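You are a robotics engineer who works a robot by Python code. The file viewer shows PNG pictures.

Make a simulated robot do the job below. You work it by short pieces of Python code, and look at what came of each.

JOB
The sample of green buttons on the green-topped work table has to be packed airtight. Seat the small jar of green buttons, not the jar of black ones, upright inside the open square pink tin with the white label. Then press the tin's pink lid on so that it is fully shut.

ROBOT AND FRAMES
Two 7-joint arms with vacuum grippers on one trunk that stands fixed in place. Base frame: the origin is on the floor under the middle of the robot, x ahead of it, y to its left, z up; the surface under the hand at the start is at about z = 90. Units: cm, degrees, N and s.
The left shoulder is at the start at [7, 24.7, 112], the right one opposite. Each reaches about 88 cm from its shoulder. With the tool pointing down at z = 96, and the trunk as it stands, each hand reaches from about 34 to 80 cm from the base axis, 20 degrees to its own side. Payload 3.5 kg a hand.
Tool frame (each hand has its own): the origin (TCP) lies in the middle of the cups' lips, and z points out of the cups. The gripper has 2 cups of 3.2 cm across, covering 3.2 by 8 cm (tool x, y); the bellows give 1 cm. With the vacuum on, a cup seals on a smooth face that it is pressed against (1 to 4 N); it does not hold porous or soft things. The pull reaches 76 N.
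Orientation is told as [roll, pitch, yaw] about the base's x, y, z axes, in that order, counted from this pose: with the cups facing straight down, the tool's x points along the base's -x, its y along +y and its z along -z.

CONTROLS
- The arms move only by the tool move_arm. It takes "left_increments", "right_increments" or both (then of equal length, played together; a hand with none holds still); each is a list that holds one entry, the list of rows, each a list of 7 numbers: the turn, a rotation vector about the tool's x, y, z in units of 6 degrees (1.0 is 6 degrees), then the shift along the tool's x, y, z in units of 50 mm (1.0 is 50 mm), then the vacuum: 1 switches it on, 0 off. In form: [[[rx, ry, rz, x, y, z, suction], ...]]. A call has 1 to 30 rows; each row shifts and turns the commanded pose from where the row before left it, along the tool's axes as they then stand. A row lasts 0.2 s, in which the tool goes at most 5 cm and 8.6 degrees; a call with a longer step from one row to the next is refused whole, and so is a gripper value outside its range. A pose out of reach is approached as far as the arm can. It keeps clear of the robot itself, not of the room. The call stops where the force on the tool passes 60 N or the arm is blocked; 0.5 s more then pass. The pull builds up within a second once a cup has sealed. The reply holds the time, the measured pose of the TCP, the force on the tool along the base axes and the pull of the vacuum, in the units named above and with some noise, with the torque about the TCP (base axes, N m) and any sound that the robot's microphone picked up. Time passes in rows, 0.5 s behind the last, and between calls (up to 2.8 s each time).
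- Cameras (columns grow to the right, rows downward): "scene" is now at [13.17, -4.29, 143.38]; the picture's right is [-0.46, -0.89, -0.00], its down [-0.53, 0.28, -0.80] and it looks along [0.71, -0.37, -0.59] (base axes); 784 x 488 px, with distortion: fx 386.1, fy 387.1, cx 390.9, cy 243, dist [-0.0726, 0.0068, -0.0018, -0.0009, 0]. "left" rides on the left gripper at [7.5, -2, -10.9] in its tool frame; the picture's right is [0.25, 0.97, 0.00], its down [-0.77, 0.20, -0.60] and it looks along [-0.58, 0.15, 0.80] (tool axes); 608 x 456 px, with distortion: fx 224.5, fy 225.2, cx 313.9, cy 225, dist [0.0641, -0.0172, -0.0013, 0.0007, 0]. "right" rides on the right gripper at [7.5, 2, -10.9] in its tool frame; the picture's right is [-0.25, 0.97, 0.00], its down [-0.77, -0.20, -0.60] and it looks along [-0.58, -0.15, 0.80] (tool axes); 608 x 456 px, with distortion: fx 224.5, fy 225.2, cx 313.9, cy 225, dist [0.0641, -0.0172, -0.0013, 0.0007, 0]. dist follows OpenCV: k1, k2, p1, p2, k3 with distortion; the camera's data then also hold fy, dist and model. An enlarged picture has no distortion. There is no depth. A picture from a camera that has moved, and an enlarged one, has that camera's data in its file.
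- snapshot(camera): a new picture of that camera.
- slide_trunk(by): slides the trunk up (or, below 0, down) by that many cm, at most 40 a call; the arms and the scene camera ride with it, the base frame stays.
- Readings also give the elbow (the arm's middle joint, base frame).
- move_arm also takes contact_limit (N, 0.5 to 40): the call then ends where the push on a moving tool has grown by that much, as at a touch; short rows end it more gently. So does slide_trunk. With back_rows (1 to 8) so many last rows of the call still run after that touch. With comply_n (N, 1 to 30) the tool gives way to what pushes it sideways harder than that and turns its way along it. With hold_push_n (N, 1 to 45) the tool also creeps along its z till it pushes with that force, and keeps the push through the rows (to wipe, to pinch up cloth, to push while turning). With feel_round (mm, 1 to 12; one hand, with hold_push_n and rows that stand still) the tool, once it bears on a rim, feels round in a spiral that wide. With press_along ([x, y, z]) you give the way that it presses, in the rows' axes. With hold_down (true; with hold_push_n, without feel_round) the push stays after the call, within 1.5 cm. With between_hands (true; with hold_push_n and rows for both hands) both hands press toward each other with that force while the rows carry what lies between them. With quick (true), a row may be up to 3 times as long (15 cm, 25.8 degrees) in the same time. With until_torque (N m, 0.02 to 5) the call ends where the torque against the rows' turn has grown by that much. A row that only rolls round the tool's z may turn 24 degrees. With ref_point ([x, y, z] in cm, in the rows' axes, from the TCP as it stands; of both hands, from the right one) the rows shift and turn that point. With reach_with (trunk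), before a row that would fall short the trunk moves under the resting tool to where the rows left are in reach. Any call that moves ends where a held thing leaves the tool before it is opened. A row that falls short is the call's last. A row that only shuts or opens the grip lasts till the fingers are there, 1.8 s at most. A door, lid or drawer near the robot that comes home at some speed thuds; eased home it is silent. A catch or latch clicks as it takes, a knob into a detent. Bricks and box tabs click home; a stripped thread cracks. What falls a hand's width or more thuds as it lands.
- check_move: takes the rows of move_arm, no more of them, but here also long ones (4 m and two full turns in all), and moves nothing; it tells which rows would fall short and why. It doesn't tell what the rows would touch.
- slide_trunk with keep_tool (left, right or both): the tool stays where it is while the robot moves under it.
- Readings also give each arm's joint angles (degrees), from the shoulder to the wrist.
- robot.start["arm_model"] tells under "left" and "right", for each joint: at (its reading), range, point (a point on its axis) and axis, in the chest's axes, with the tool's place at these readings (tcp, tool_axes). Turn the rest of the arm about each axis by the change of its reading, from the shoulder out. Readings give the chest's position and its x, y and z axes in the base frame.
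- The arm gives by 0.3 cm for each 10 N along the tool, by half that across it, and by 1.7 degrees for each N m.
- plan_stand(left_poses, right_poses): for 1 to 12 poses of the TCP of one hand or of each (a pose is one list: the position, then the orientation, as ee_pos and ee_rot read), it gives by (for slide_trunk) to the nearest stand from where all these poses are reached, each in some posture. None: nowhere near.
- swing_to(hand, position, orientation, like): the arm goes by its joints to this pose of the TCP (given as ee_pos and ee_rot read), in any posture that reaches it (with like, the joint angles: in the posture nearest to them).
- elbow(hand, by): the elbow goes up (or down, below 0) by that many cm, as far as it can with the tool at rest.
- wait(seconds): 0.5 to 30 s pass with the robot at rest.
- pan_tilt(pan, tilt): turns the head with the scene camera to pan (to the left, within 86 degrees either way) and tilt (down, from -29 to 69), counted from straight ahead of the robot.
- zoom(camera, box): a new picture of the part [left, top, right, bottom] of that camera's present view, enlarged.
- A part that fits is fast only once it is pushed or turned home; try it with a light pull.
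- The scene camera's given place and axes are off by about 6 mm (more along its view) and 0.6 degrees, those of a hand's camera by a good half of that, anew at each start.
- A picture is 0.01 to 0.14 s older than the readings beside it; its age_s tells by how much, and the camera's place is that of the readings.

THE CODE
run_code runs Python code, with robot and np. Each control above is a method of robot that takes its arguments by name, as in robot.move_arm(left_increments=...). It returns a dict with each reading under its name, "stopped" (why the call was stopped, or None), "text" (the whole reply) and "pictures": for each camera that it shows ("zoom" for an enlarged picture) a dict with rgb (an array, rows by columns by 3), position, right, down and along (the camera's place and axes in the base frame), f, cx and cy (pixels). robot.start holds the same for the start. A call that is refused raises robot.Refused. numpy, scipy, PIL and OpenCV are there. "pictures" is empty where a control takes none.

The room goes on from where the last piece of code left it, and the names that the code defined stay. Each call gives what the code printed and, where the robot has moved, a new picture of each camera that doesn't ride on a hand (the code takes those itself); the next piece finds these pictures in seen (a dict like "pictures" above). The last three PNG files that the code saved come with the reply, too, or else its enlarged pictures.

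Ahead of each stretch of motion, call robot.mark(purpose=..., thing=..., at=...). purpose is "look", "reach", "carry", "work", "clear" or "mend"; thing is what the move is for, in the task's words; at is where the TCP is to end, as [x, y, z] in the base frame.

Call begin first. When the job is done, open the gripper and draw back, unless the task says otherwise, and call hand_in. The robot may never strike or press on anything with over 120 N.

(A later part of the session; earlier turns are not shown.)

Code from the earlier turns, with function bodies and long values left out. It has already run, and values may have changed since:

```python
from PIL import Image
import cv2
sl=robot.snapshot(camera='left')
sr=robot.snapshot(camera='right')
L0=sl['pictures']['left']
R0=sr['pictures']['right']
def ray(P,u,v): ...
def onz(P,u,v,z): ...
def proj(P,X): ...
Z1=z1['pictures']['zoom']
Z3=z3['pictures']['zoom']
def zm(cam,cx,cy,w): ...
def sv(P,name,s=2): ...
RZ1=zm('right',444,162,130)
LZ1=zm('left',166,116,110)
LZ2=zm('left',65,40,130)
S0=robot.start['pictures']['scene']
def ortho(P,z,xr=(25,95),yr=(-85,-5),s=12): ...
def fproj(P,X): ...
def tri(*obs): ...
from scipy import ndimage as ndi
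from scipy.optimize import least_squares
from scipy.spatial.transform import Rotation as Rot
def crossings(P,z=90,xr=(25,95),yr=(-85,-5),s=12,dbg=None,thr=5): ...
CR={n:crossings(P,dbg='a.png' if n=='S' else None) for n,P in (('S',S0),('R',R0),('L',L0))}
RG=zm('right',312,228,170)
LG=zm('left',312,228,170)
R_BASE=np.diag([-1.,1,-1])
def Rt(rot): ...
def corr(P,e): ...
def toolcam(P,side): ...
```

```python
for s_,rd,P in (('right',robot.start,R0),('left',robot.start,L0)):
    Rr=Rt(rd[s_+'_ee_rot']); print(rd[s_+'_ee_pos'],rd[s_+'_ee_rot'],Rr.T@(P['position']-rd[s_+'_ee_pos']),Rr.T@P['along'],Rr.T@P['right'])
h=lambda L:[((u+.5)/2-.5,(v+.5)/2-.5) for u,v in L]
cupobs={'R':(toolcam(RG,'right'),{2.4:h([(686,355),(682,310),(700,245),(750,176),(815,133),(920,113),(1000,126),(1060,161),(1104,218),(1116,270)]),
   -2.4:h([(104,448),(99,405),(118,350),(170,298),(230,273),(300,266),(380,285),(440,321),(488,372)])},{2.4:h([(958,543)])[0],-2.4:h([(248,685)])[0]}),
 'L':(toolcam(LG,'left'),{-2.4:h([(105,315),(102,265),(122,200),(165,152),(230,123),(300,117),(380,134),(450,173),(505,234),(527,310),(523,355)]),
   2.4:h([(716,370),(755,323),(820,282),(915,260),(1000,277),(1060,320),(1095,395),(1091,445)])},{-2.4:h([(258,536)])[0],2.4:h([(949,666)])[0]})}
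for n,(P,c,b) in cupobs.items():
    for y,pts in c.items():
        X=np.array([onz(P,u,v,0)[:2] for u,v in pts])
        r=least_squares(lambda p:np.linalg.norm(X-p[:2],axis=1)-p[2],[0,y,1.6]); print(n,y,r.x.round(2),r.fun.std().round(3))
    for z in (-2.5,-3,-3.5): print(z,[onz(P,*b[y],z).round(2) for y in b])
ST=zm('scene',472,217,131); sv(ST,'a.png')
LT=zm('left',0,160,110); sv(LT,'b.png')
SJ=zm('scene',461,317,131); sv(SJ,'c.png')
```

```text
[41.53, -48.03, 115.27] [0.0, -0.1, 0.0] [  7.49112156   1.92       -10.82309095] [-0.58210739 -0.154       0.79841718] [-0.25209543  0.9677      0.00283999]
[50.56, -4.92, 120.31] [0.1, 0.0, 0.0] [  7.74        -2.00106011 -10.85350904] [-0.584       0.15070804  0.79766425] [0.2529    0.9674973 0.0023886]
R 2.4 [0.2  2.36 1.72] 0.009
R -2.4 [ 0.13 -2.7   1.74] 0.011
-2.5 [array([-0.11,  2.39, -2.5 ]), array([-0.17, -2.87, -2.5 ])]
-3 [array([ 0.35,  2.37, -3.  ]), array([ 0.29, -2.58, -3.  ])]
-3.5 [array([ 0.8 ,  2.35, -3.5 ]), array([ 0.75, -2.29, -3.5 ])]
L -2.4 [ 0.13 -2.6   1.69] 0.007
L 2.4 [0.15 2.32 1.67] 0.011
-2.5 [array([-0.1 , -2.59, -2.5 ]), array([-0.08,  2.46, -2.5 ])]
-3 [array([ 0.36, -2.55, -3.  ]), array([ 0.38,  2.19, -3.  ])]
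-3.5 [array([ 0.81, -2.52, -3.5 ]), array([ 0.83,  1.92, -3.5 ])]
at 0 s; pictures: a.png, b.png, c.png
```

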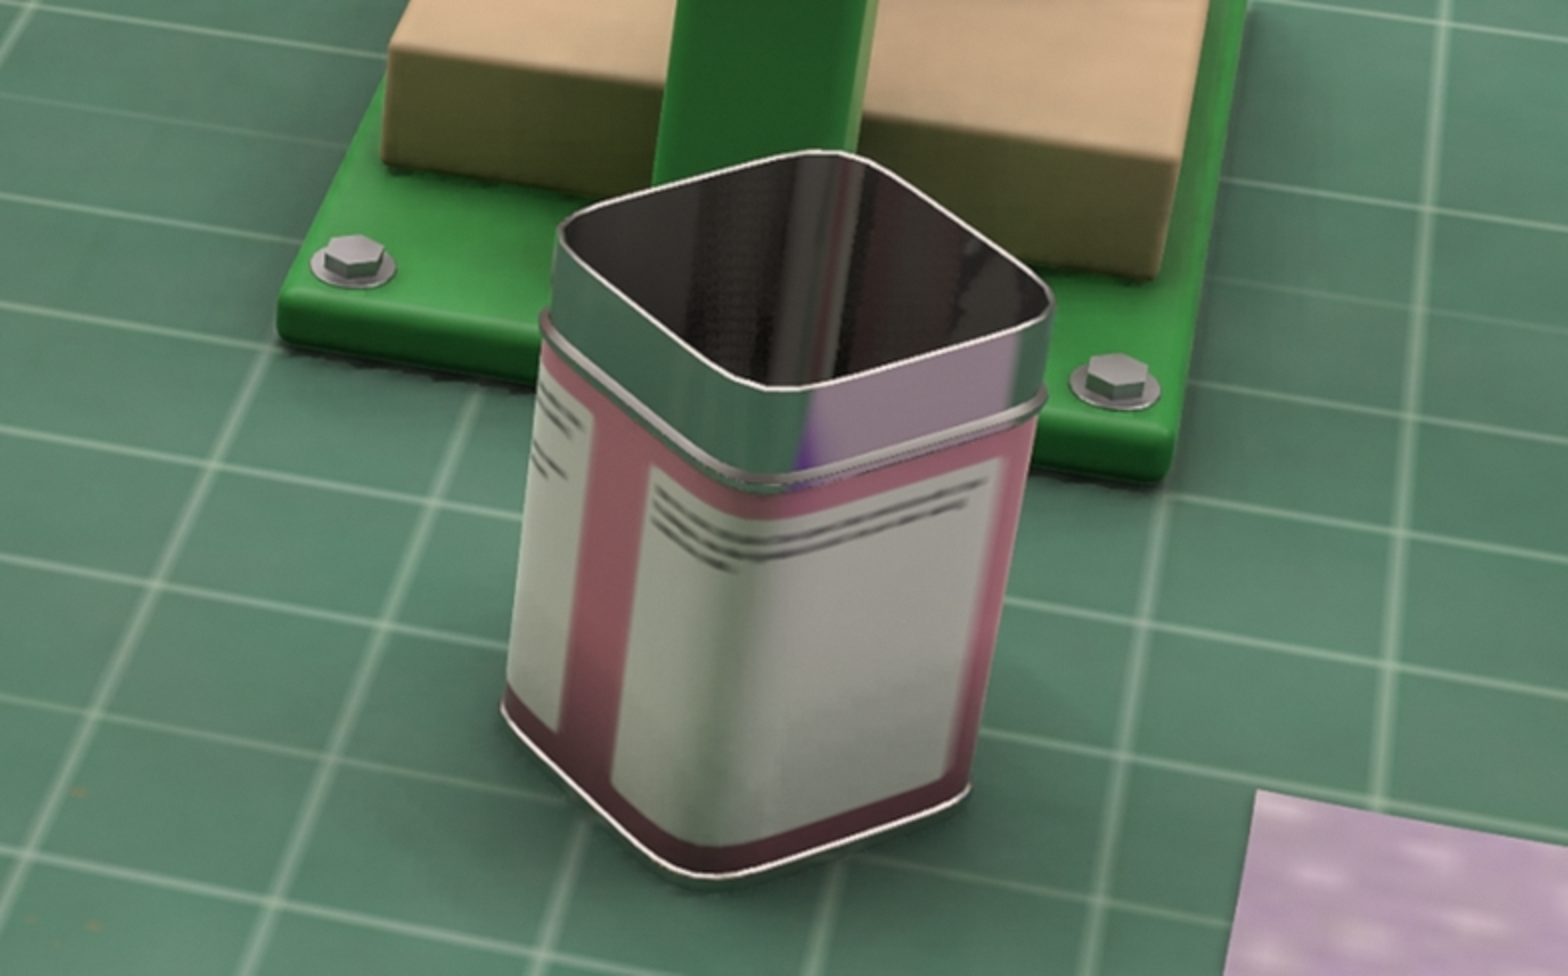

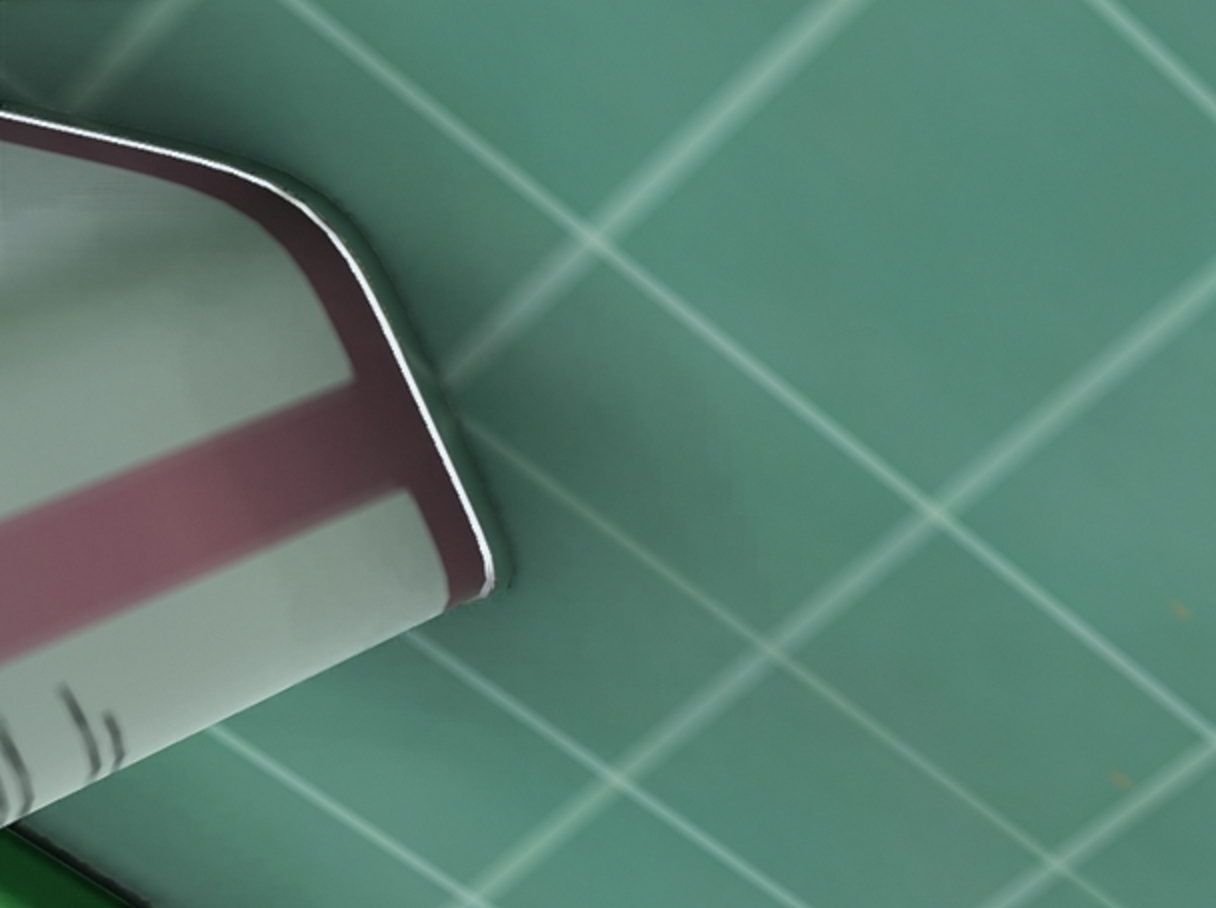

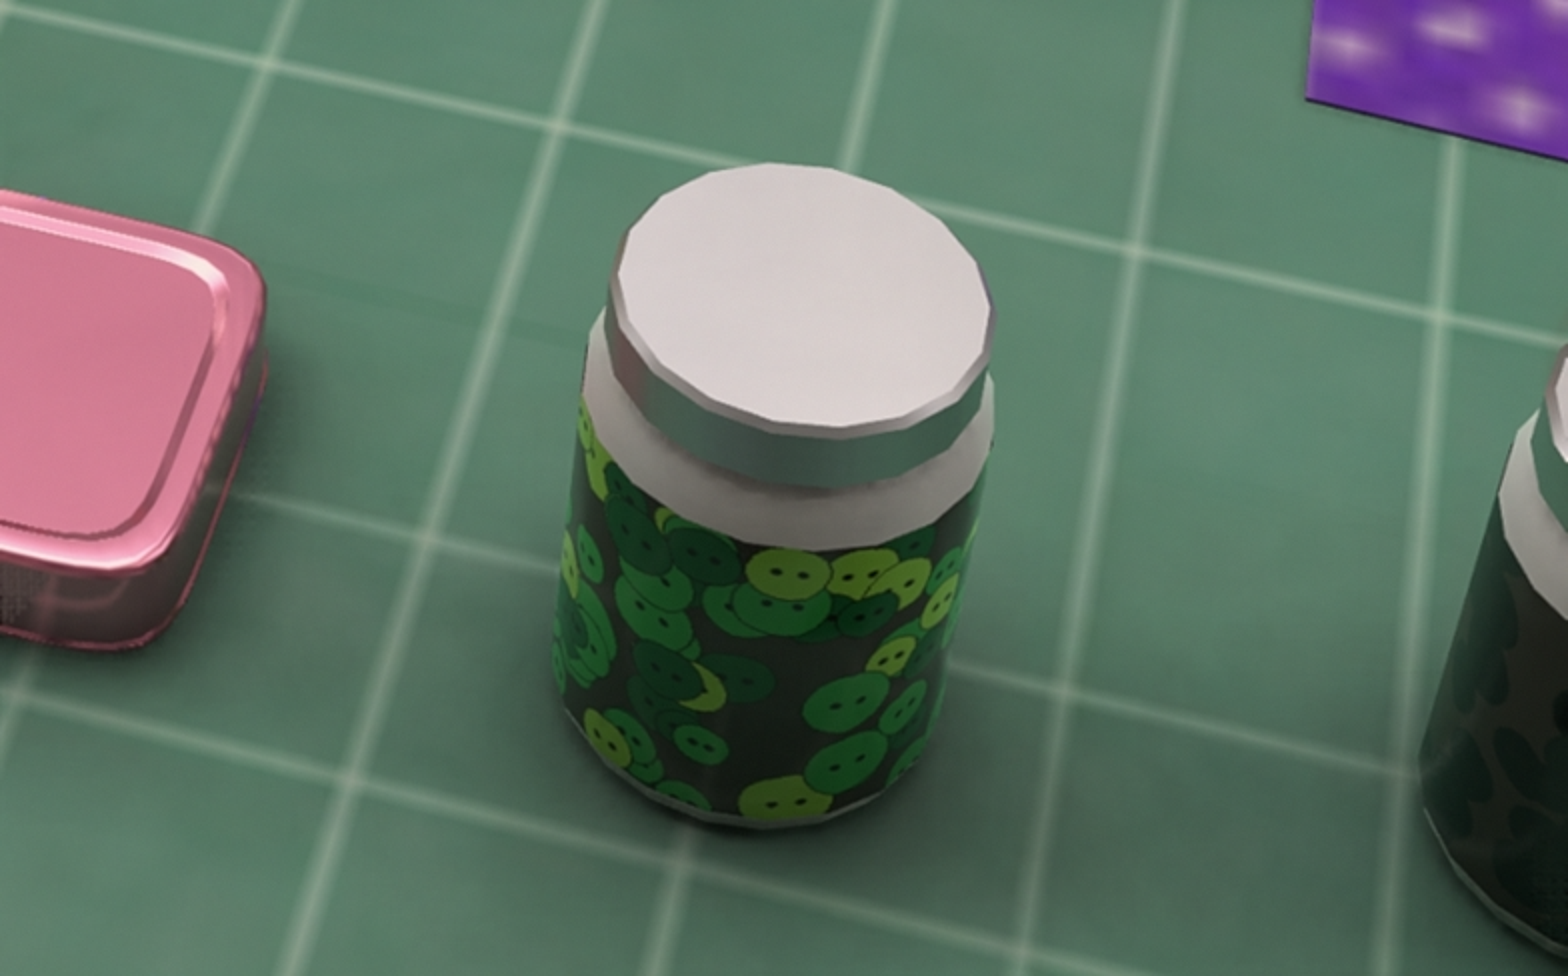

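```python
views=[('S',S0,CR['S']),('R',R0,CR['R']),('L',L0,CR['L'])]
def BA(views,ztprior=(90,1.0),verbose=True):
    pts=[];obs=[]
    for vi,(n,P,(X,uv)) in enumerate(views):
        for x,u in zip(X,uv):
            k=None
            for j,p in enumerate(pts):
                if np.linalg.norm(p[:2]-x[:2])<1.7:k=j
            if k is None: pts.append(x);k=len(pts)-1
            obs.append((vi,k,u))
    cnt=np.bincount([o[1] for o in obs]); keep=[k for k in range(len(pts)) if cnt[k]>1]
    idx={k:i for i,k in enumerate(keep)}; obs=[(v,idx[k],u) for v,k,u in obs if k in idx]
    X0=np.array([pts[k][:2] for k in keep]); nv=len(views)
    ob=[(np.array([k for v,k,u in obs if v==vi],int),np.array([u for v,k,u in obs if v==vi])) for vi in range(nv)]
    def unpack(p): return dict(S=p[0:6],R=p[6:12],L=p[12:18]),p[18],p[19:22],p[22:22+6*nv].reshape(nv,6),p[22+6*nv:].reshape(-1,2)
    def res(p):
        E,zt,cp,dv,X=unpack(p); r=[]
        X3=np.c_[X,np.full(len(X),zt)]
        for vi,(n,P,_) in enumerate(views):
            k,u=ob[vi]
            if len(k): r.append(((fproj(corr(P,E[n]+dv[vi]),X3[k])-u)/0.35).ravel())
            r.append(dv[vi]/np.array([.06]*3+[.06]*3))
        r+= [E['S']/np.array([.45,.45,.45,.4,.4,.7]),E['R']/np.array([.3]*3+[.25]*3),E['L']/np.array([.3]*3+[.25]*3),[(zt-ztprior[0])/ztprior[1]],[cp[0]/0.3]]
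        for n,(P,c,b) in cupobs.items():
            Q=corr(P,E[n])
            for y,pp in c.items():
                Xc=np.array([onz(Q,u,v,cp[0])[:2] for u,v in pp]); r.append((np.linalg.norm(Xc-[0,y],axis=1)-cp[1])/0.04)
                r.append((onz(Q,*b[y],cp[2])[:2]-[0,y])/0.03)
        return np.concatenate(r)
    p0=np.r_[np.zeros(18),90,0,1.6,-3,np.zeros(6*nv),X0.ravel()]
    r=least_squares(res,p0,loss='soft_l1',f_scale=2)
    E,zt,cp,dv,X=unpack(r.x)
    sd=np.sqrt(np.diag(np.linalg.inv(r.jac.T@r.jac)))
    if verbose: print(len(X),'pts rms',r.fun.std().round(2),{k:v.round(2) for k,v in E.items()},'zt',zt.round(2),sd[18].round(2),'cup',cp.round(2),dv.round(2))
    return E,zt,dv,X
E,zt,dv,GX=BA(views)
C=lambda P,n,i=None: corr(P,E[n]+(dv[i] if i is not None else 0))
# jar top
jS=h([(618,272),(629,232),(660,197),(707,173),(768,163),(832,167),(894,187),(947,222),(979,266),(990,314),(977,362),(945,398),(894,421),(834,427),(765,420),(704,396),(654,362),(625,318)])
jR=h([(540,217),(610,217),(670,243),(706,287),(718,348),(708,412),(675,474),(624,528),(492,592),(423,593),(367,572),(328,530),(310,474),(316,412),(344,346),(394,289),(462,245)])
jL=h([(107,103),(172,211),(255,305),(349,381),(442,428),(524,442),(590,423),(629,372),(639,304),(619,207),(568,101)])
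def rj(p): return np.concatenate([[np.linalg.norm(onz(Q,u,v,p[2])[:2]-p[:2])-p[3] for u,v in pp] for Q,pp in ((C(SJ,'S',0),jS),(C(RZ1,'R',1),jR),(C(LZ2,'L',2),jL))])
r=least_squares(rj,[48,-35,98,2.5]); print('jar',r.x.round(2),r.fun.std()); JAR=r.x
def dline(Q,u,v,c):
    o,d=ray(Q,u,v); n=np.array([-d[1],d[0]]); n/=np.linalg.norm(n); return (o[:2]-c)@n
print('body r',[dline(C(SJ,'S',0),u,v,JAR[:2]).round(2) for u,v in h([(583,380),(553,660),(991,450),(944,700)])])
def sdrs(X,c,yaw,a,rc):
    cs,sn=np.cos(np.radians(yaw)),np.sin(np.radians(yaw)); d=np.atleast_2d(X)[:,:2]-c
    q=np.abs(np.stack([d[:,0]*cs+d[:,1]*sn,-d[:,0]*sn+d[:,1]*cs],1))-(a-rc)
    return np.linalg.norm(np.maximum(q,0),axis=1)+np.minimum(q.max(1),0)-rc
tT=h([(561,236),(567,220),(590,207),(660,187),(740,166),(795,153),(825,151),(855,158),(880,170),(950,217),(1020,264),(1044,285),(1051,302),(1040,319),(1015,330),(930,356),(830,384),(790,389),(755,385),(725,373),(660,324),(590,269),(568,250)])
tB=h([(503,712),(520,735),(580,792),(650,857),(680,874),(710,878),(745,873),(840,842),(940,808),(965,795)])
tBL=h([(0,113),(100,135),(200,160),(280,190),(340,245),(375,305),(430,425),(480,540),(492,580)])
def rt(p):
    Q=C(ST,'S',0);QL=C(LT,'L',2)
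    return np.r_[sdrs([onz(Q,u,v,p[5]) for u,v in tT],p[:2],p[2],p[3],p[4]),sdrs([onz(Q,u,v,zt+.25) for u,v in tB],p[:2],p[2],p[3]+.08,p[4]+.08),sdrs([onz(QL,u,v,zt+.25) for u,v in tBL],p[:2],p[2],p[3]+.08,p[4]+.08)]
r=least_squares(rt,[70,-54,0,3.7,1.2,101]); print('tin',r.x.round(2),r.fun.round(2)); TIN=r.x
```

```text
39 pts rms 0.33 {'S': array([-0.29, -0.53, -0.37, -0.59, -0.37, -0.01]), 'R': array([-0.17,  0.12,  0.31,  0.16,  0.17,  0.52]), 'L': array([-0.43,  0.45,  0.06, -0.01,  0.17,  0.24])} zt 90.03 0.22 cup [-0.24  1.65 -2.91] [[-0.   -0.01 -0.01 -0.01 -0.01 -0.  ]
 [-0.01  0.   -0.   -0.01 -0.   -0.03]
 [-0.01  0.01  0.   -0.01 -0.01  0.03]]
jar [ 48.27 -34.72  98.46   2.6 ] 0.07104897184912243
body r [np.float64(2.8), np.float64(2.75), np.float64(-3.0), np.float64(-3.04)]
tin [ 70.76 -53.33  -0.27   3.61   1.3  101.2 ] [-0.05 -0.05  0.    0.04  0.03 -0.01  0.01 -0.06 -0.06 -0.    0.05 -0.01
 -0.01 -0.    0.04  0.07  0.04 -0.03 -0.04 -0.05 -0.01 -0.01 -0.03  0.
  0.03  0.04  0.04  0.1   0.07  0.03  0.05  0.04  0.09 -0.09 -0.08 -0.11
 -0.08 -0.08 -0.    0.01 -0.03  0.11]
at 0 s; pictures: none, as the robot has not moved
```

```python
def zoomshift(Pm,Pz):
    H,W=Pz['rgb'].shape[:2]; v,u=np.mgrid[:H,:W]
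    d=((u-Pz['cx'])/Pz['f'])[...,None]*Pz['right']+((v-Pz['cy'])/Pz['f'])[...,None]*Pz['down']+Pz['along']
    uv=fproj(Pm,Pm['position']+d.reshape(-1,3)*50).reshape(H,W,2).astype(np.float32)
    a=cv2.remap(Pm['rgb'],uv[...,0],uv[...,1],cv2.INTER_CUBIC).mean(2).astype(np.float32)
    k=Pz['f']/Pm['f']
    b=cv2.GaussianBlur(Pz['rgb'].mean(2).astype(np.float32),(0,0),k*0.7)
    M=np.eye(2,3,dtype=np.float32)
    cc,M=cv2.findTransformECC(b,a,M,cv2.MOTION_TRANSLATION,(3,200,1e-6))
    return M[:,2].round(2),round(k,2),(M[:,2]/k).round(2)
for Pm,Pz in ((S0,ST),(S0,SJ),(S0,Z1),(S0,Z3),(R0,RZ1),(R0,RG),(L0,LZ1),(L0,LG)): print(zoomshift(Pm,Pz))
Image.fromarray(ortho(C(ST,'S',0),101.2,(65.76,75.76),(-58.33,-48.33),90)).save('a.png')
Image.fromarray(ortho(C(LZ1,'L',2),92,(51.5,63.5),(-33,-21),75)).save('b.png')
Image.fromarray(ortho(C(RZ1,'R',1),92,(51.5,63.5),(-33,-21),75)).save('c.png')
```

```text
(array([-2.27, -2.69], dtype=float32), 5.85, array([-0.39, -0.46], dtype=float32))
(array([-2.3 , -1.92], dtype=float32), 5.82, array([-0.4 , -0.33], dtype=float32))
(array([-1.89, -1.38], dtype=float32), 4.79, array([-0.39, -0.29], dtype=float32))
(array([-0.92, -0.66], dtype=float32), 2.67, array([-0.35, -0.25], dtype=float32))
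(array([-1.58, -1.27], dtype=float32), 4.73, array([-0.33, -0.27], dtype=float32))
(array([-1.08, -0.75], dtype=float32), 3.58, array([-0.3 , -0.21], dtype=float32))
(array([-1.99, -1.41], dtype=float32), 5.69, array([-0.35, -0.25], dtype=float32))
(array([-1.  , -0.63], dtype=float32), 3.58, array([-0.28, -0.18], dtype=float32))
at 0 s; pictures: a.png, b.png, c.png
```

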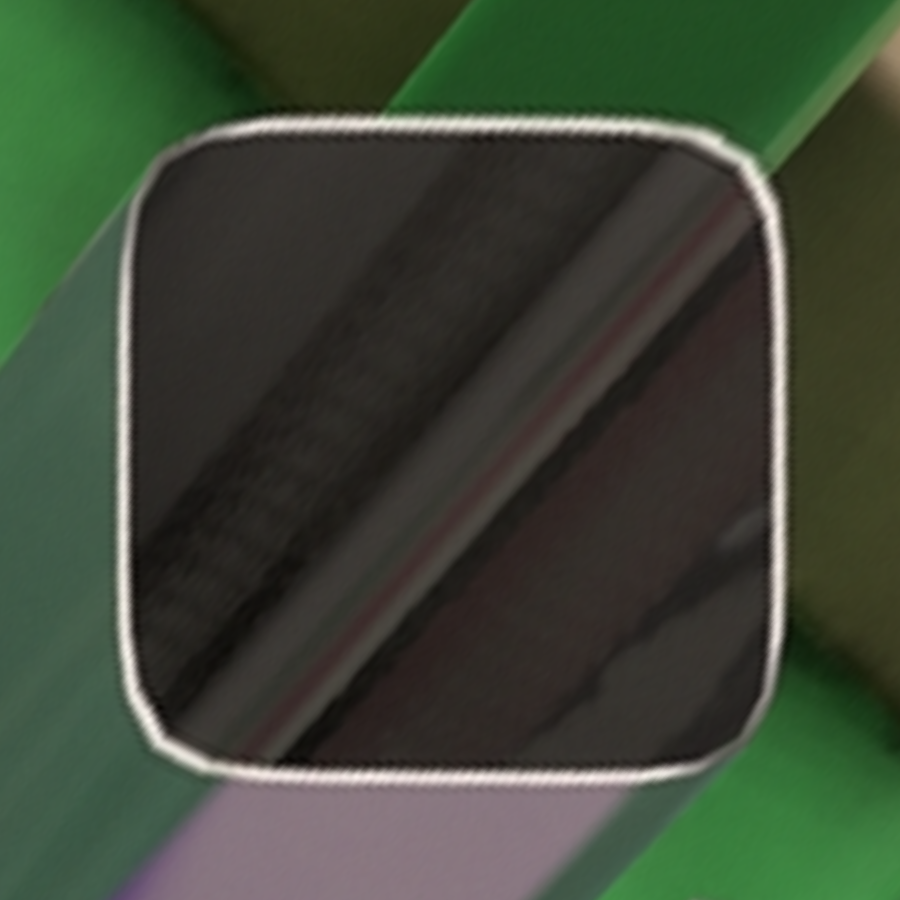

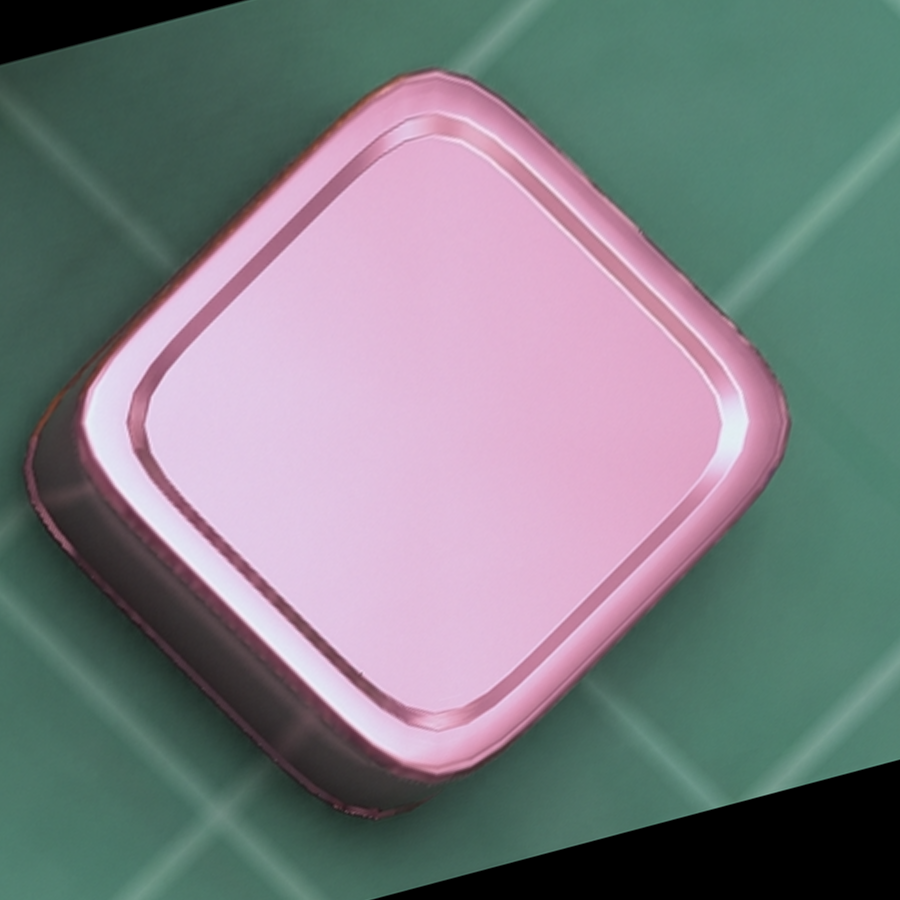

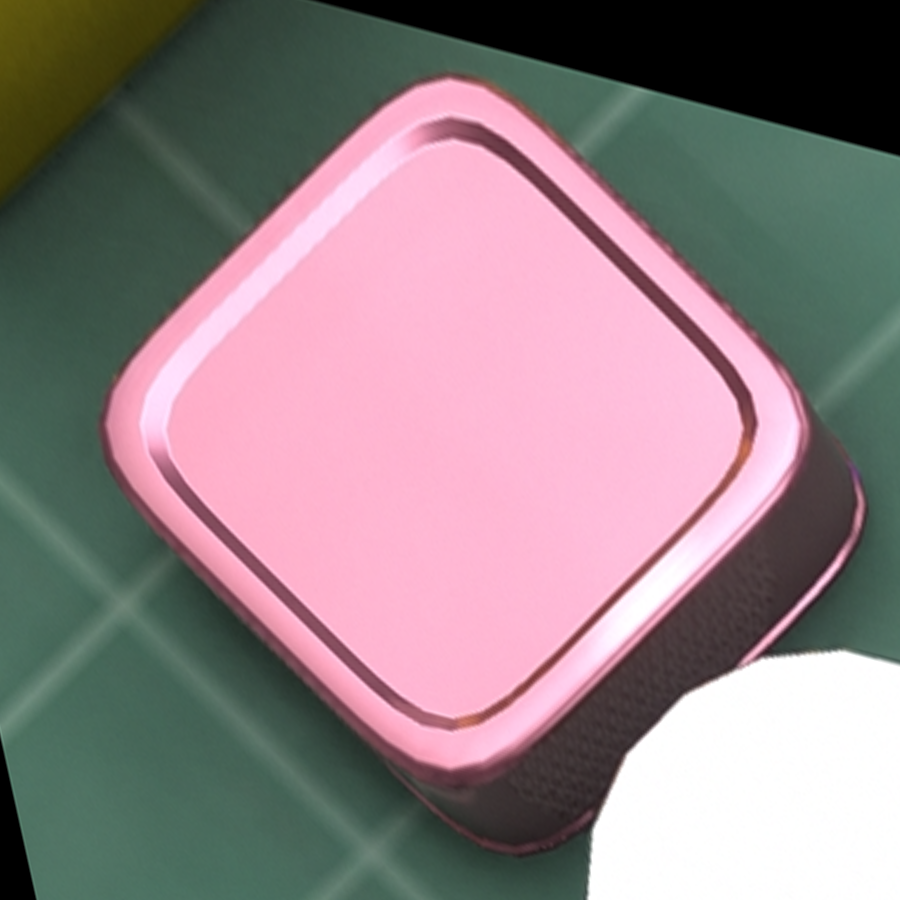

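```python
_ray,_fproj=ray,fproj
def ray(P,u,v): return _ray(P,u+.5,v+.5)
def fproj(P,X): return _fproj(P,X)-.5
CR={n:crossings(P) for n,P in (('S',S0),('R',R0),('L',L0))}
views=[('S',S0,CR['S']),('R',R0,CR['R']),('L',L0,CR['L'])]
E,zt,dv,GX=BA(views)
r=least_squares(rj,[48,-35,98,2.5]); print('jar',r.x.round(2),r.fun.std()); JAR=r.x
print('body r',[dline(C(SJ,'S',0),u,v,JAR[:2]).round(2) for u,v in h([(583,380),(553,660),(991,450),(944,700)])])
def sdse(X,c,yaw,a,n):
    cs,sn=np.cos(np.radians(yaw)),np.sin(np.radians(yaw)); d=np.atleast_2d(X)[:,:2]-c
    q=np.abs(np.stack([d[:,0]*cs+d[:,1]*sn,-d[:,0]*sn+d[:,1]*cs],1))
    f=(q**n).sum(1)**(1/n); g=np.linalg.norm((q/f[:,None])**(n-1),axis=1)
    return (f-a)/g
def rt(p):
    Q=C(ST,'S',0);QL=C(LT,'L',2)
    return np.r_[sdse([onz(Q,u,v,p[5]) for u,v in tT],p[:2],p[2],p[3],p[4]),sdse([onz(Q,u,v,zt+.25) for u,v in tB],p[:2],p[2],p[3]+.1,p[4]),sdse([onz(QL,u,v,zt+.25) for u,v in tBL],p[:2],p[2],p[3]+.1,p[4])]
r=least_squares(rt,[70,-54,0,3.7,6,101]); print('tin',r.x.round(2),r.fun.round(2)); TIN=r.x
# lid inner panel edge
lR=h([(830,469),(860,478),(920,516),(980,562),(1015,594),(1021,615),(1010,642),(960,690),(880,760),(800,824),(770,845),(745,851),(715,843),(650,803),(590,760),(563,735),(560,715),(575,685),(640,622),(720,545),(785,488),(808,474)])
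lL=h([(540,193),(575,201),(620,238),(700,320),(790,420),(850,495),(878,545),(880,580),(860,610),(790,667),(710,728),(675,752),(645,757),(610,745),(550,692),(460,602),(370,505),(318,440),(304,405),(315,375),(370,320),(450,248),(505,204)])
def rl(p): return np.r_[sdse([onz(C(RZ1,'R',1),u,v,p[5]) for u,v in lR],p[:2],p[2],p[3],p[4]),sdse([onz(C(LZ1,'L',2),u,v,p[5]) for u,v in lL],p[:2],p[2],p[3],p[4])]
r=least_squares(rl,[57.8,-27,45,3,6,92]); print('lid',r.x.round(2),r.fun.std()); LID=r.x
print(robot.plan_stand(right_poses=[[70.8,-53.3,98,0,0,-45],[71.8,-52.3,113,0,0,-45],[49.2,-33.7,98,0,0,-45],[57.8,-27,91,0,0,0]]))
sv(zm('scene',480,130,340),'a.png')
```

```text
39 pts rms 0.33 {'S': array([-0.25, -0.71, -0.34, -0.55, -0.46, -0.14]), 'R': array([-0.12,  0.18,  0.34,  0.14,  0.17,  0.54]), 'L': array([-0.44,  0.47,  0.06, -0.02,  0.15,  0.25])} zt 90.07 0.23 cup [-0.22  1.65 -2.89] [[-0.   -0.01 -0.01 -0.01 -0.01 -0.  ]
 [-0.    0.   -0.   -0.01 -0.01 -0.02]
 [-0.01  0.01  0.   -0.01 -0.    0.02]]
jar [ 48.32 -34.67  98.5    2.59] 0.0201328155627275
body r [np.float64(2.89), np.float64(2.86), np.float64(-2.92), np.float64(-2.95)]
tin [ 7.0920e+01 -5.3240e+01 -3.0000e-02  3.6400e+00  5.8100e+00  1.0129e+02] [-0.01  0.01  0.05  0.05  0.03  0.04  0.03 -0.04 -0.06 -0.06  0.   -0.01
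 -0.03  0.02  0.03  0.04  0.03 -0.01 -0.02  0.   -0.02 -0.02  0.01  0.02
  0.01  0.    0.05  0.05 -0.01 -0.03 -0.05 -0.01  0.02  0.04  0.05  0.03
  0.03 -0.04 -0.05 -0.06 -0.07 -0.02]
lid [ 57.94 -26.86  44.87   3.06   6.05  91.75] 0.03669083972399874
{'stopped': None, 'text': 'by: None', 'by': None, 'pictures': {}}
at 0 s; pictures: scene, a.png
```

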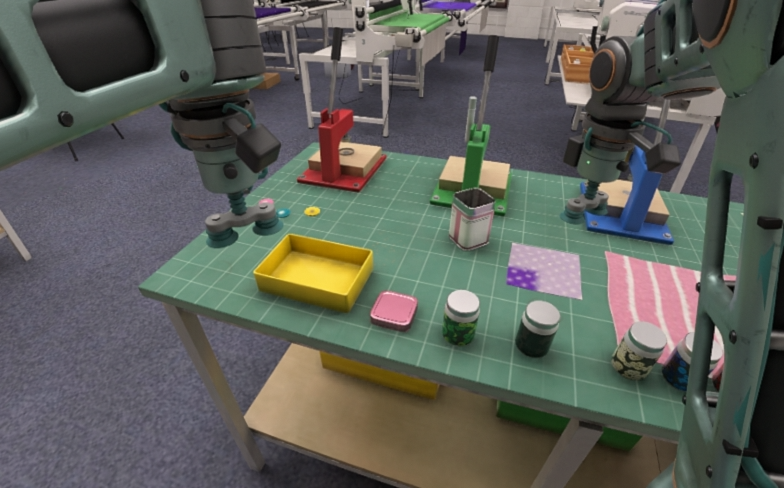

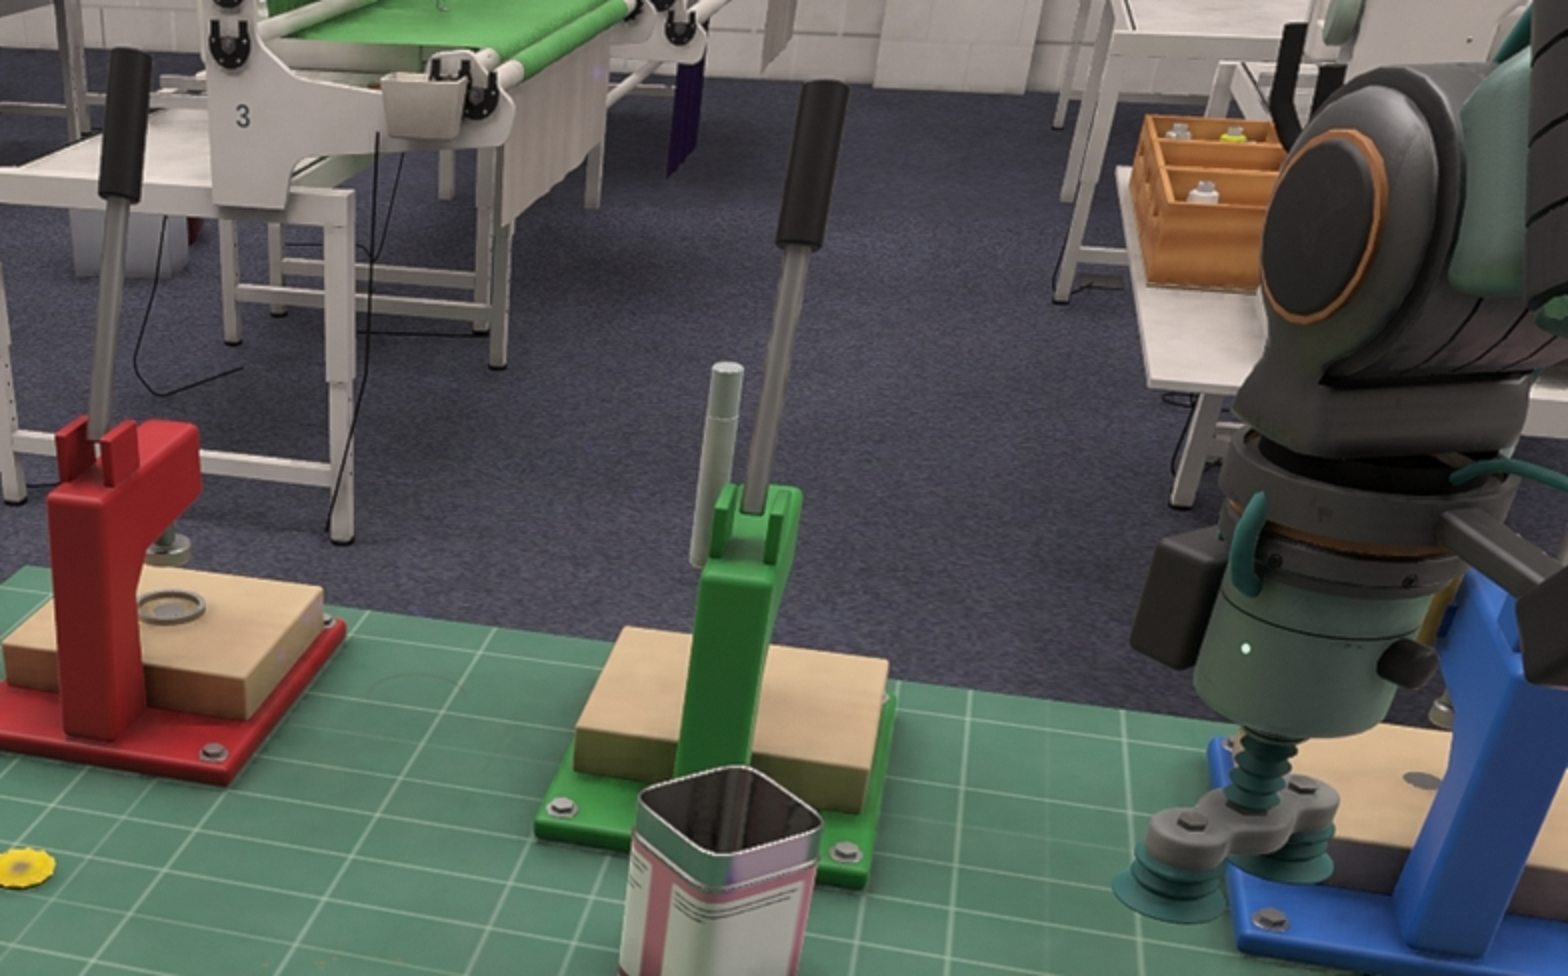

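```python
np.set_printoptions(suppress=True,linewidth=160)
for ps in [[70.8,-53.3,98,0,0,-45],[71.8,-52.3,113,0,0,-45],[71.8,-52.3,111,0,0,-45],[49.2,-33.7,98,0,0,-45],[57.8,-27,91,0,0,0]]:
    print(ps,robot.plan_stand(right_poses=[ps])['text'])
cmd={'p':np.array(robot.start['right_ee_pos'],float),'R':Rt([0,0,0])}
def rows_for(poses,suc,start=None):
    p,R=(cmd['p'],cmd['R']) if start is None else start
    rows=[]
    for i,(q,Q) in enumerate(poses):
        rv=Rot.from_matrix(R.T@Q).as_rotvec(degrees=True)/6; sh=R.T@(np.array(q)-p)/5
        rows.append([float(x) for x in np.r_[rv,sh]]+[suc[i] if hasattr(suc,'__len__') else suc]); p,R=np.array(q,float),Q
    return rows
tp=[([49.2,-33.7,104],Rt([0,0,-45])),([49.2,-33.7,98],Rt([0,0,-45])),([49.2,-33.7,112],Rt([0,0,-45])),([71.8,-52.3,112],Rt([0,0,-45])),([71.8,-52.3,103],Rt([0,0,-45])),([71,-53.2,98],Rt([8,0,-45])),([71,-53.2,105],Rt([0,0,-45])),([57.8,-27,100],Rt([0,0,0])),([57.8,-27,91],Rt([0,0,0]))]
print(robot.check_move(right_increments=[rows_for(tp,0)])['text'])
```

```text
[70.8, -53.3, 98, 0, 0, -45] by: None
[71.8, -52.3, 113, 0, 0, -45] by: None
[71.8, -52.3, 111, 0, 0, -45] by: None
[49.2, -33.7, 98, 0, 0, -45] by: 0.0
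[57.8, -27, 91, 0, 0, 0] by: 0.0
right hand would fall short: row 4, 5, 6, 7 (row 4: the arm is stretched; short by 4.3 cm and 0.0 degrees; another posture of the arm reaches the last pose; with reach_with the robot looks for a place from which the rows are in reach)
at 0 s; pictures: scene
```

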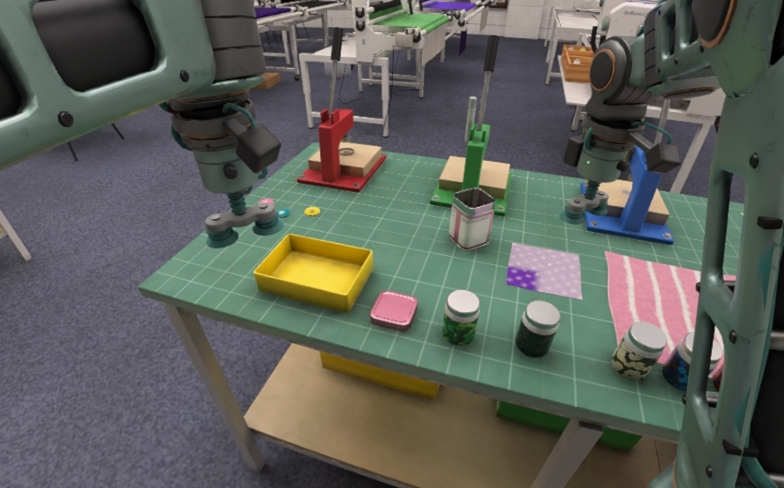

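```python
sdir=np.array([1,-1,0])/2**.5
def Rlean(th,yaw=45):
    # tool z leans toward +s (far cup higher)
    return Rt([-th,0,yaw])
print(Rlean(10).round(3))
T=np.array([TIN[0],TIN[1],0])
def jarpose(s_top,z_top,th,off=1.37,T=T):
    R=Rlean(th); return T+sdir*s_top+[0,0,z_top]-R[:,1]*off,R
def pl(p,R): return [float(x) for x in np.r_[p,Rot.from_matrix(R@R_BASE).as_euler('xyz',degrees=True)]]
P1=pl(*jarpose(-1.4,111.3,10));P2=pl(*jarpose(-1.2,98.7,10))
for ps in ([P1],[P2],[P1,P2]): print(np.round(ps,1),robot.plan_stand(right_poses=ps)['text'])
for o in (1.2,1.5,1.8,2.1,2.4,2.8):
    ps=[pl(T-sdir*o+[0,0,z],Rlean(0)) for z in (105,99.5)]
    print(o,robot.plan_stand(right_poses=ps)['text'],robot.plan_stand(right_poses=ps+[P1,P2])['text'])
t=np.linspace(0,2*np.pi,2000)
for a in (3.5,3.58):
    B=a*np.stack([np.sign(np.cos(t))*abs(np.cos(t))**(1/3),np.sign(np.sin(t))*abs(np.sin(t))**(1/3)],1)
    print(a,[(r_,max(d for d in np.arange(0,3.5,.01) if np.linalg.norm(B-d/2**.5,axis=1).min()>=r_).round(2)) for r_ in (1.6,2.7,2.9)])
G=np.array([JAR[0],JAR[1],0])+sdir*1.37
tp=[(G+[0,0,102],Rlean(0)),(G+[0,0,97.5],Rlean(0))]
print(robot.check_move(right_increments=[rows_for(tp,0)])['text'])
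```

```text
[[-0.707 -0.696  0.123]
 [-0.707  0.696 -0.123]
 [-0.    -0.174 -0.985]]
[[ 70.9 -53.2 111.5 -10.    0.   45. ]] by: None
[[ 71.  -53.3  98.9 -10.    0.   45. ]] by: None
[[ 70.9 -53.2 111.5 -10.    0.   45. ]
 [ 71.  -53.3  98.9 -10.    0.   45. ]] by: None
1.2 by: None by: None
1.5 by: None by: None
1.8 by: None by: None
2.1 by: None by: None
2.4 by: None by: None
2.8 by: None by: None
3.5 [(1.6, np.float64(2.66)), (2.7, np.float64(1.13)), (2.9, np.float64(0.84))]
3.58 [(1.6, np.float64(2.77)), (2.7, np.float64(1.24)), (2.9, np.float64(0.96))]
every row is in reach
at 0 s; pictures: scene
```

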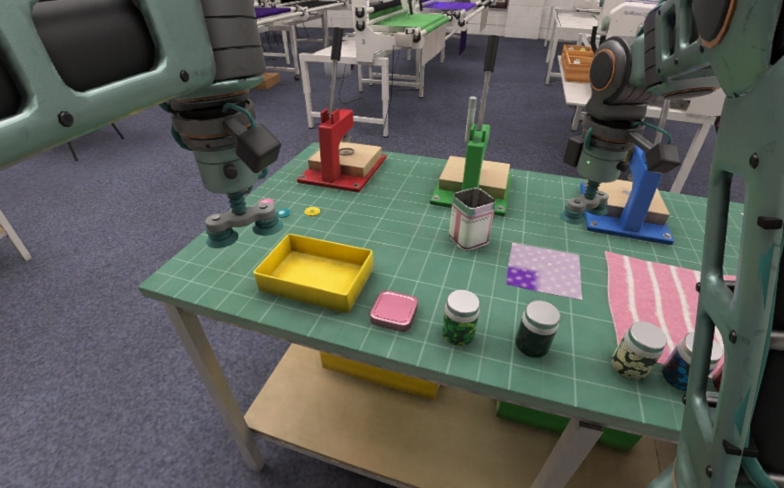

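```python
AM=robot.start['arm_model']['right']
def fk(q,M=AM,full=False):
    R=np.eye(3);t=np.zeros(3);pts=[]
    for i in range(7):
        a=np.array(M['axis'][i]);p=np.array(M['point'][i]); pts.append(R@p+t)
        Ri=Rot.from_rotvec(a/np.linalg.norm(a)*np.radians(q[i]-M['at'][i])).as_matrix()
        t=R@(p-Ri@p)+t; R=R@Ri
    out=R@np.array(M['tcp'])+t,R@np.array(M['tool_axes']).T
    return out+(np.array(pts),) if full else out
for e in (2,10,15,20,25,30,40):
    q=list(AM['at']);q[3]=e;pts=fk(q,full=True)[2];print(e,np.linalg.norm(pts[5]-pts[1]).round(2))
pre=[(G+[0,0,102],Rlean(0)),(G+[0,0,98],Rlean(0))]
dz=np.array([0,0,13.])
for o in (0,1,1.5,2,2.4,3,4,5,6):
    tp=pre+[(T-sdir*o+[0,0,z]-dz,Rlean(0)) for z in (105,100)]
    print(o,robot.check_move(right_increments=[rows_for(tp,0)])['text'],robot.plan_stand(right_poses=[pl(T-sdir*o+[0,0,101],Rlean(0))])['text'])
tp=pre+[(p-dz,R) for p,R in (jarpose(-1.4,111.3,10),jarpose(-1.2,98.7,10))]
print(robot.check_move(right_increments=[rows_for(tp,0)])['text'])
```

```text
2 68.07
10 68.25
15 68.2
20 68.02
25 67.71
30 67.27
40 66.02
0 right hand would fall short: row 3, 4 (row 3: the arm is stretched; short by 0.6 cm and 0.0 degrees; no clear posture reaches the last pose from here; it does with the tool turned by [-21.0, -21.0, 0.0] degrees about the base axes; with reach_with the robot looks for a place from which the rows are in reach) by: None
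1 every row is in reach by: None
1.5 every row is in reach by: None
2 every row is in reach by: None
2.4 every row is in reach by: None
3 every row is in reach by: None
4 every row is in reach by: None
5 every row is in reach by: 0.0
6 every row is in reach by: 0.0
every row is in reach
at 0 s; pictures: scene
```

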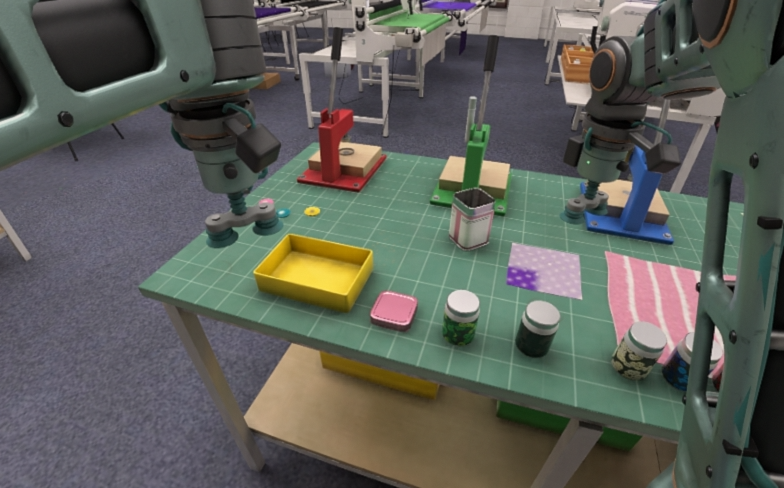

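```python
from scipy.spatial.transform import Slerp
from scipy.interpolate import CubicSpline
def ease(n):
    t=np.arange(1,n+1)/n; return t*t*(3-2*t)
def bez(ctrl,t):
    c=[np.array(x,float) for x in ctrl]
    while len(c)>1: c=[(1-t)*a+t*b for a,b in zip(c[:-1],c[1:])]
    return c[0]
def path(ctrl,R1,n,lin=False,rspan=(0,1)):
    ctrl=[cmd['p']]+list(ctrl); ts=np.linspace(0,1,400); pts=np.array([bez(ctrl,t) for t in ts])
    L=np.r_[0,np.cumsum(np.linalg.norm(np.diff(pts,axis=0),axis=1))]+ts*1e-6
    sl_=Slerp([0,1],Rot.from_matrix([cmd['R'],R1])); us=np.arange(1,n+1)/n if lin else ease(n)
    return [(bez(ctrl,np.interp(u*L[-1],L,ts)),sl_(float(np.clip((u-rspan[0])/(rspan[1]-rspan[0]),0,1))).as_matrix()) for u in us]
def show(r):
    print('stopped',r['stopped'],{k:r[k] for k in r if k.startswith('right_') or k in('clock','chest position')}); 
    print([l for l in r['text'].split('\n') if not l.startswith(('left_','right_','chest','head','trunk','clock'))])
def go(poses,suc,**kw):
    global last
    r=robot.move_arm(right_increments=[rows_for(poses,suc)],**kw); last=r
    if r['stopped'] or 'hold_push_n' in kw or 'comply_n' in kw: cmd['p']=np.array(r['right_ee_pos'],float); cmd['R']=Rt(r['right_ee_rot'])
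    else: cmd['p'],cmd['R']=np.array(poses[-1][0],float),poses[-1][1]
    show(r); print('cmd',np.round(pl(cmd['p'],cmd['R']),2)); return r
cmd['p']=np.array([41.5,-48.06,115.28])
robot.mark(purpose='reach',thing='jar of green buttons',at=[float(G[0]),float(G[1]),98.4])
r=go(path([G+[0,0,110],G+[0,0,102]],Rlean(0),10),0)
R1=robot.snapshot(camera='right')['pictures']['right']; sv(R1,'a.png')
uv=fproj(C(R1,'R'),JAR[:3])[0]; RJ1=zm('right',*uv,130); sv(RJ1,'b.png')
```

```text
stopped None {'clock': 2.5, 'right_ee_pos': [49.35, -35.55, 102.03], 'right_ee_rot': [0.1, 0.1, 45.1], 'right_contact_force': [-0.3, 0.7, -0.6], 'right_wrist_torque': [0.01, 0.0, -0.02], 'right_pull': 0.1, 'right_joint angles': [145.8, -11.6, -37.6, 108.9, -38.9, -41.1, -45.3], 'right_elbow': [28.94, -19.2, 139.8], 'chest position': [-0.09, -0.1, 111.95]}
["right joints allow a turn about the tool's z of: [240.0, -70.0]"]
cmd [ 49.29 -35.64 102.     0.     0.    45.  ]
at 2 s; pictures: scene, a.png, b.png
```

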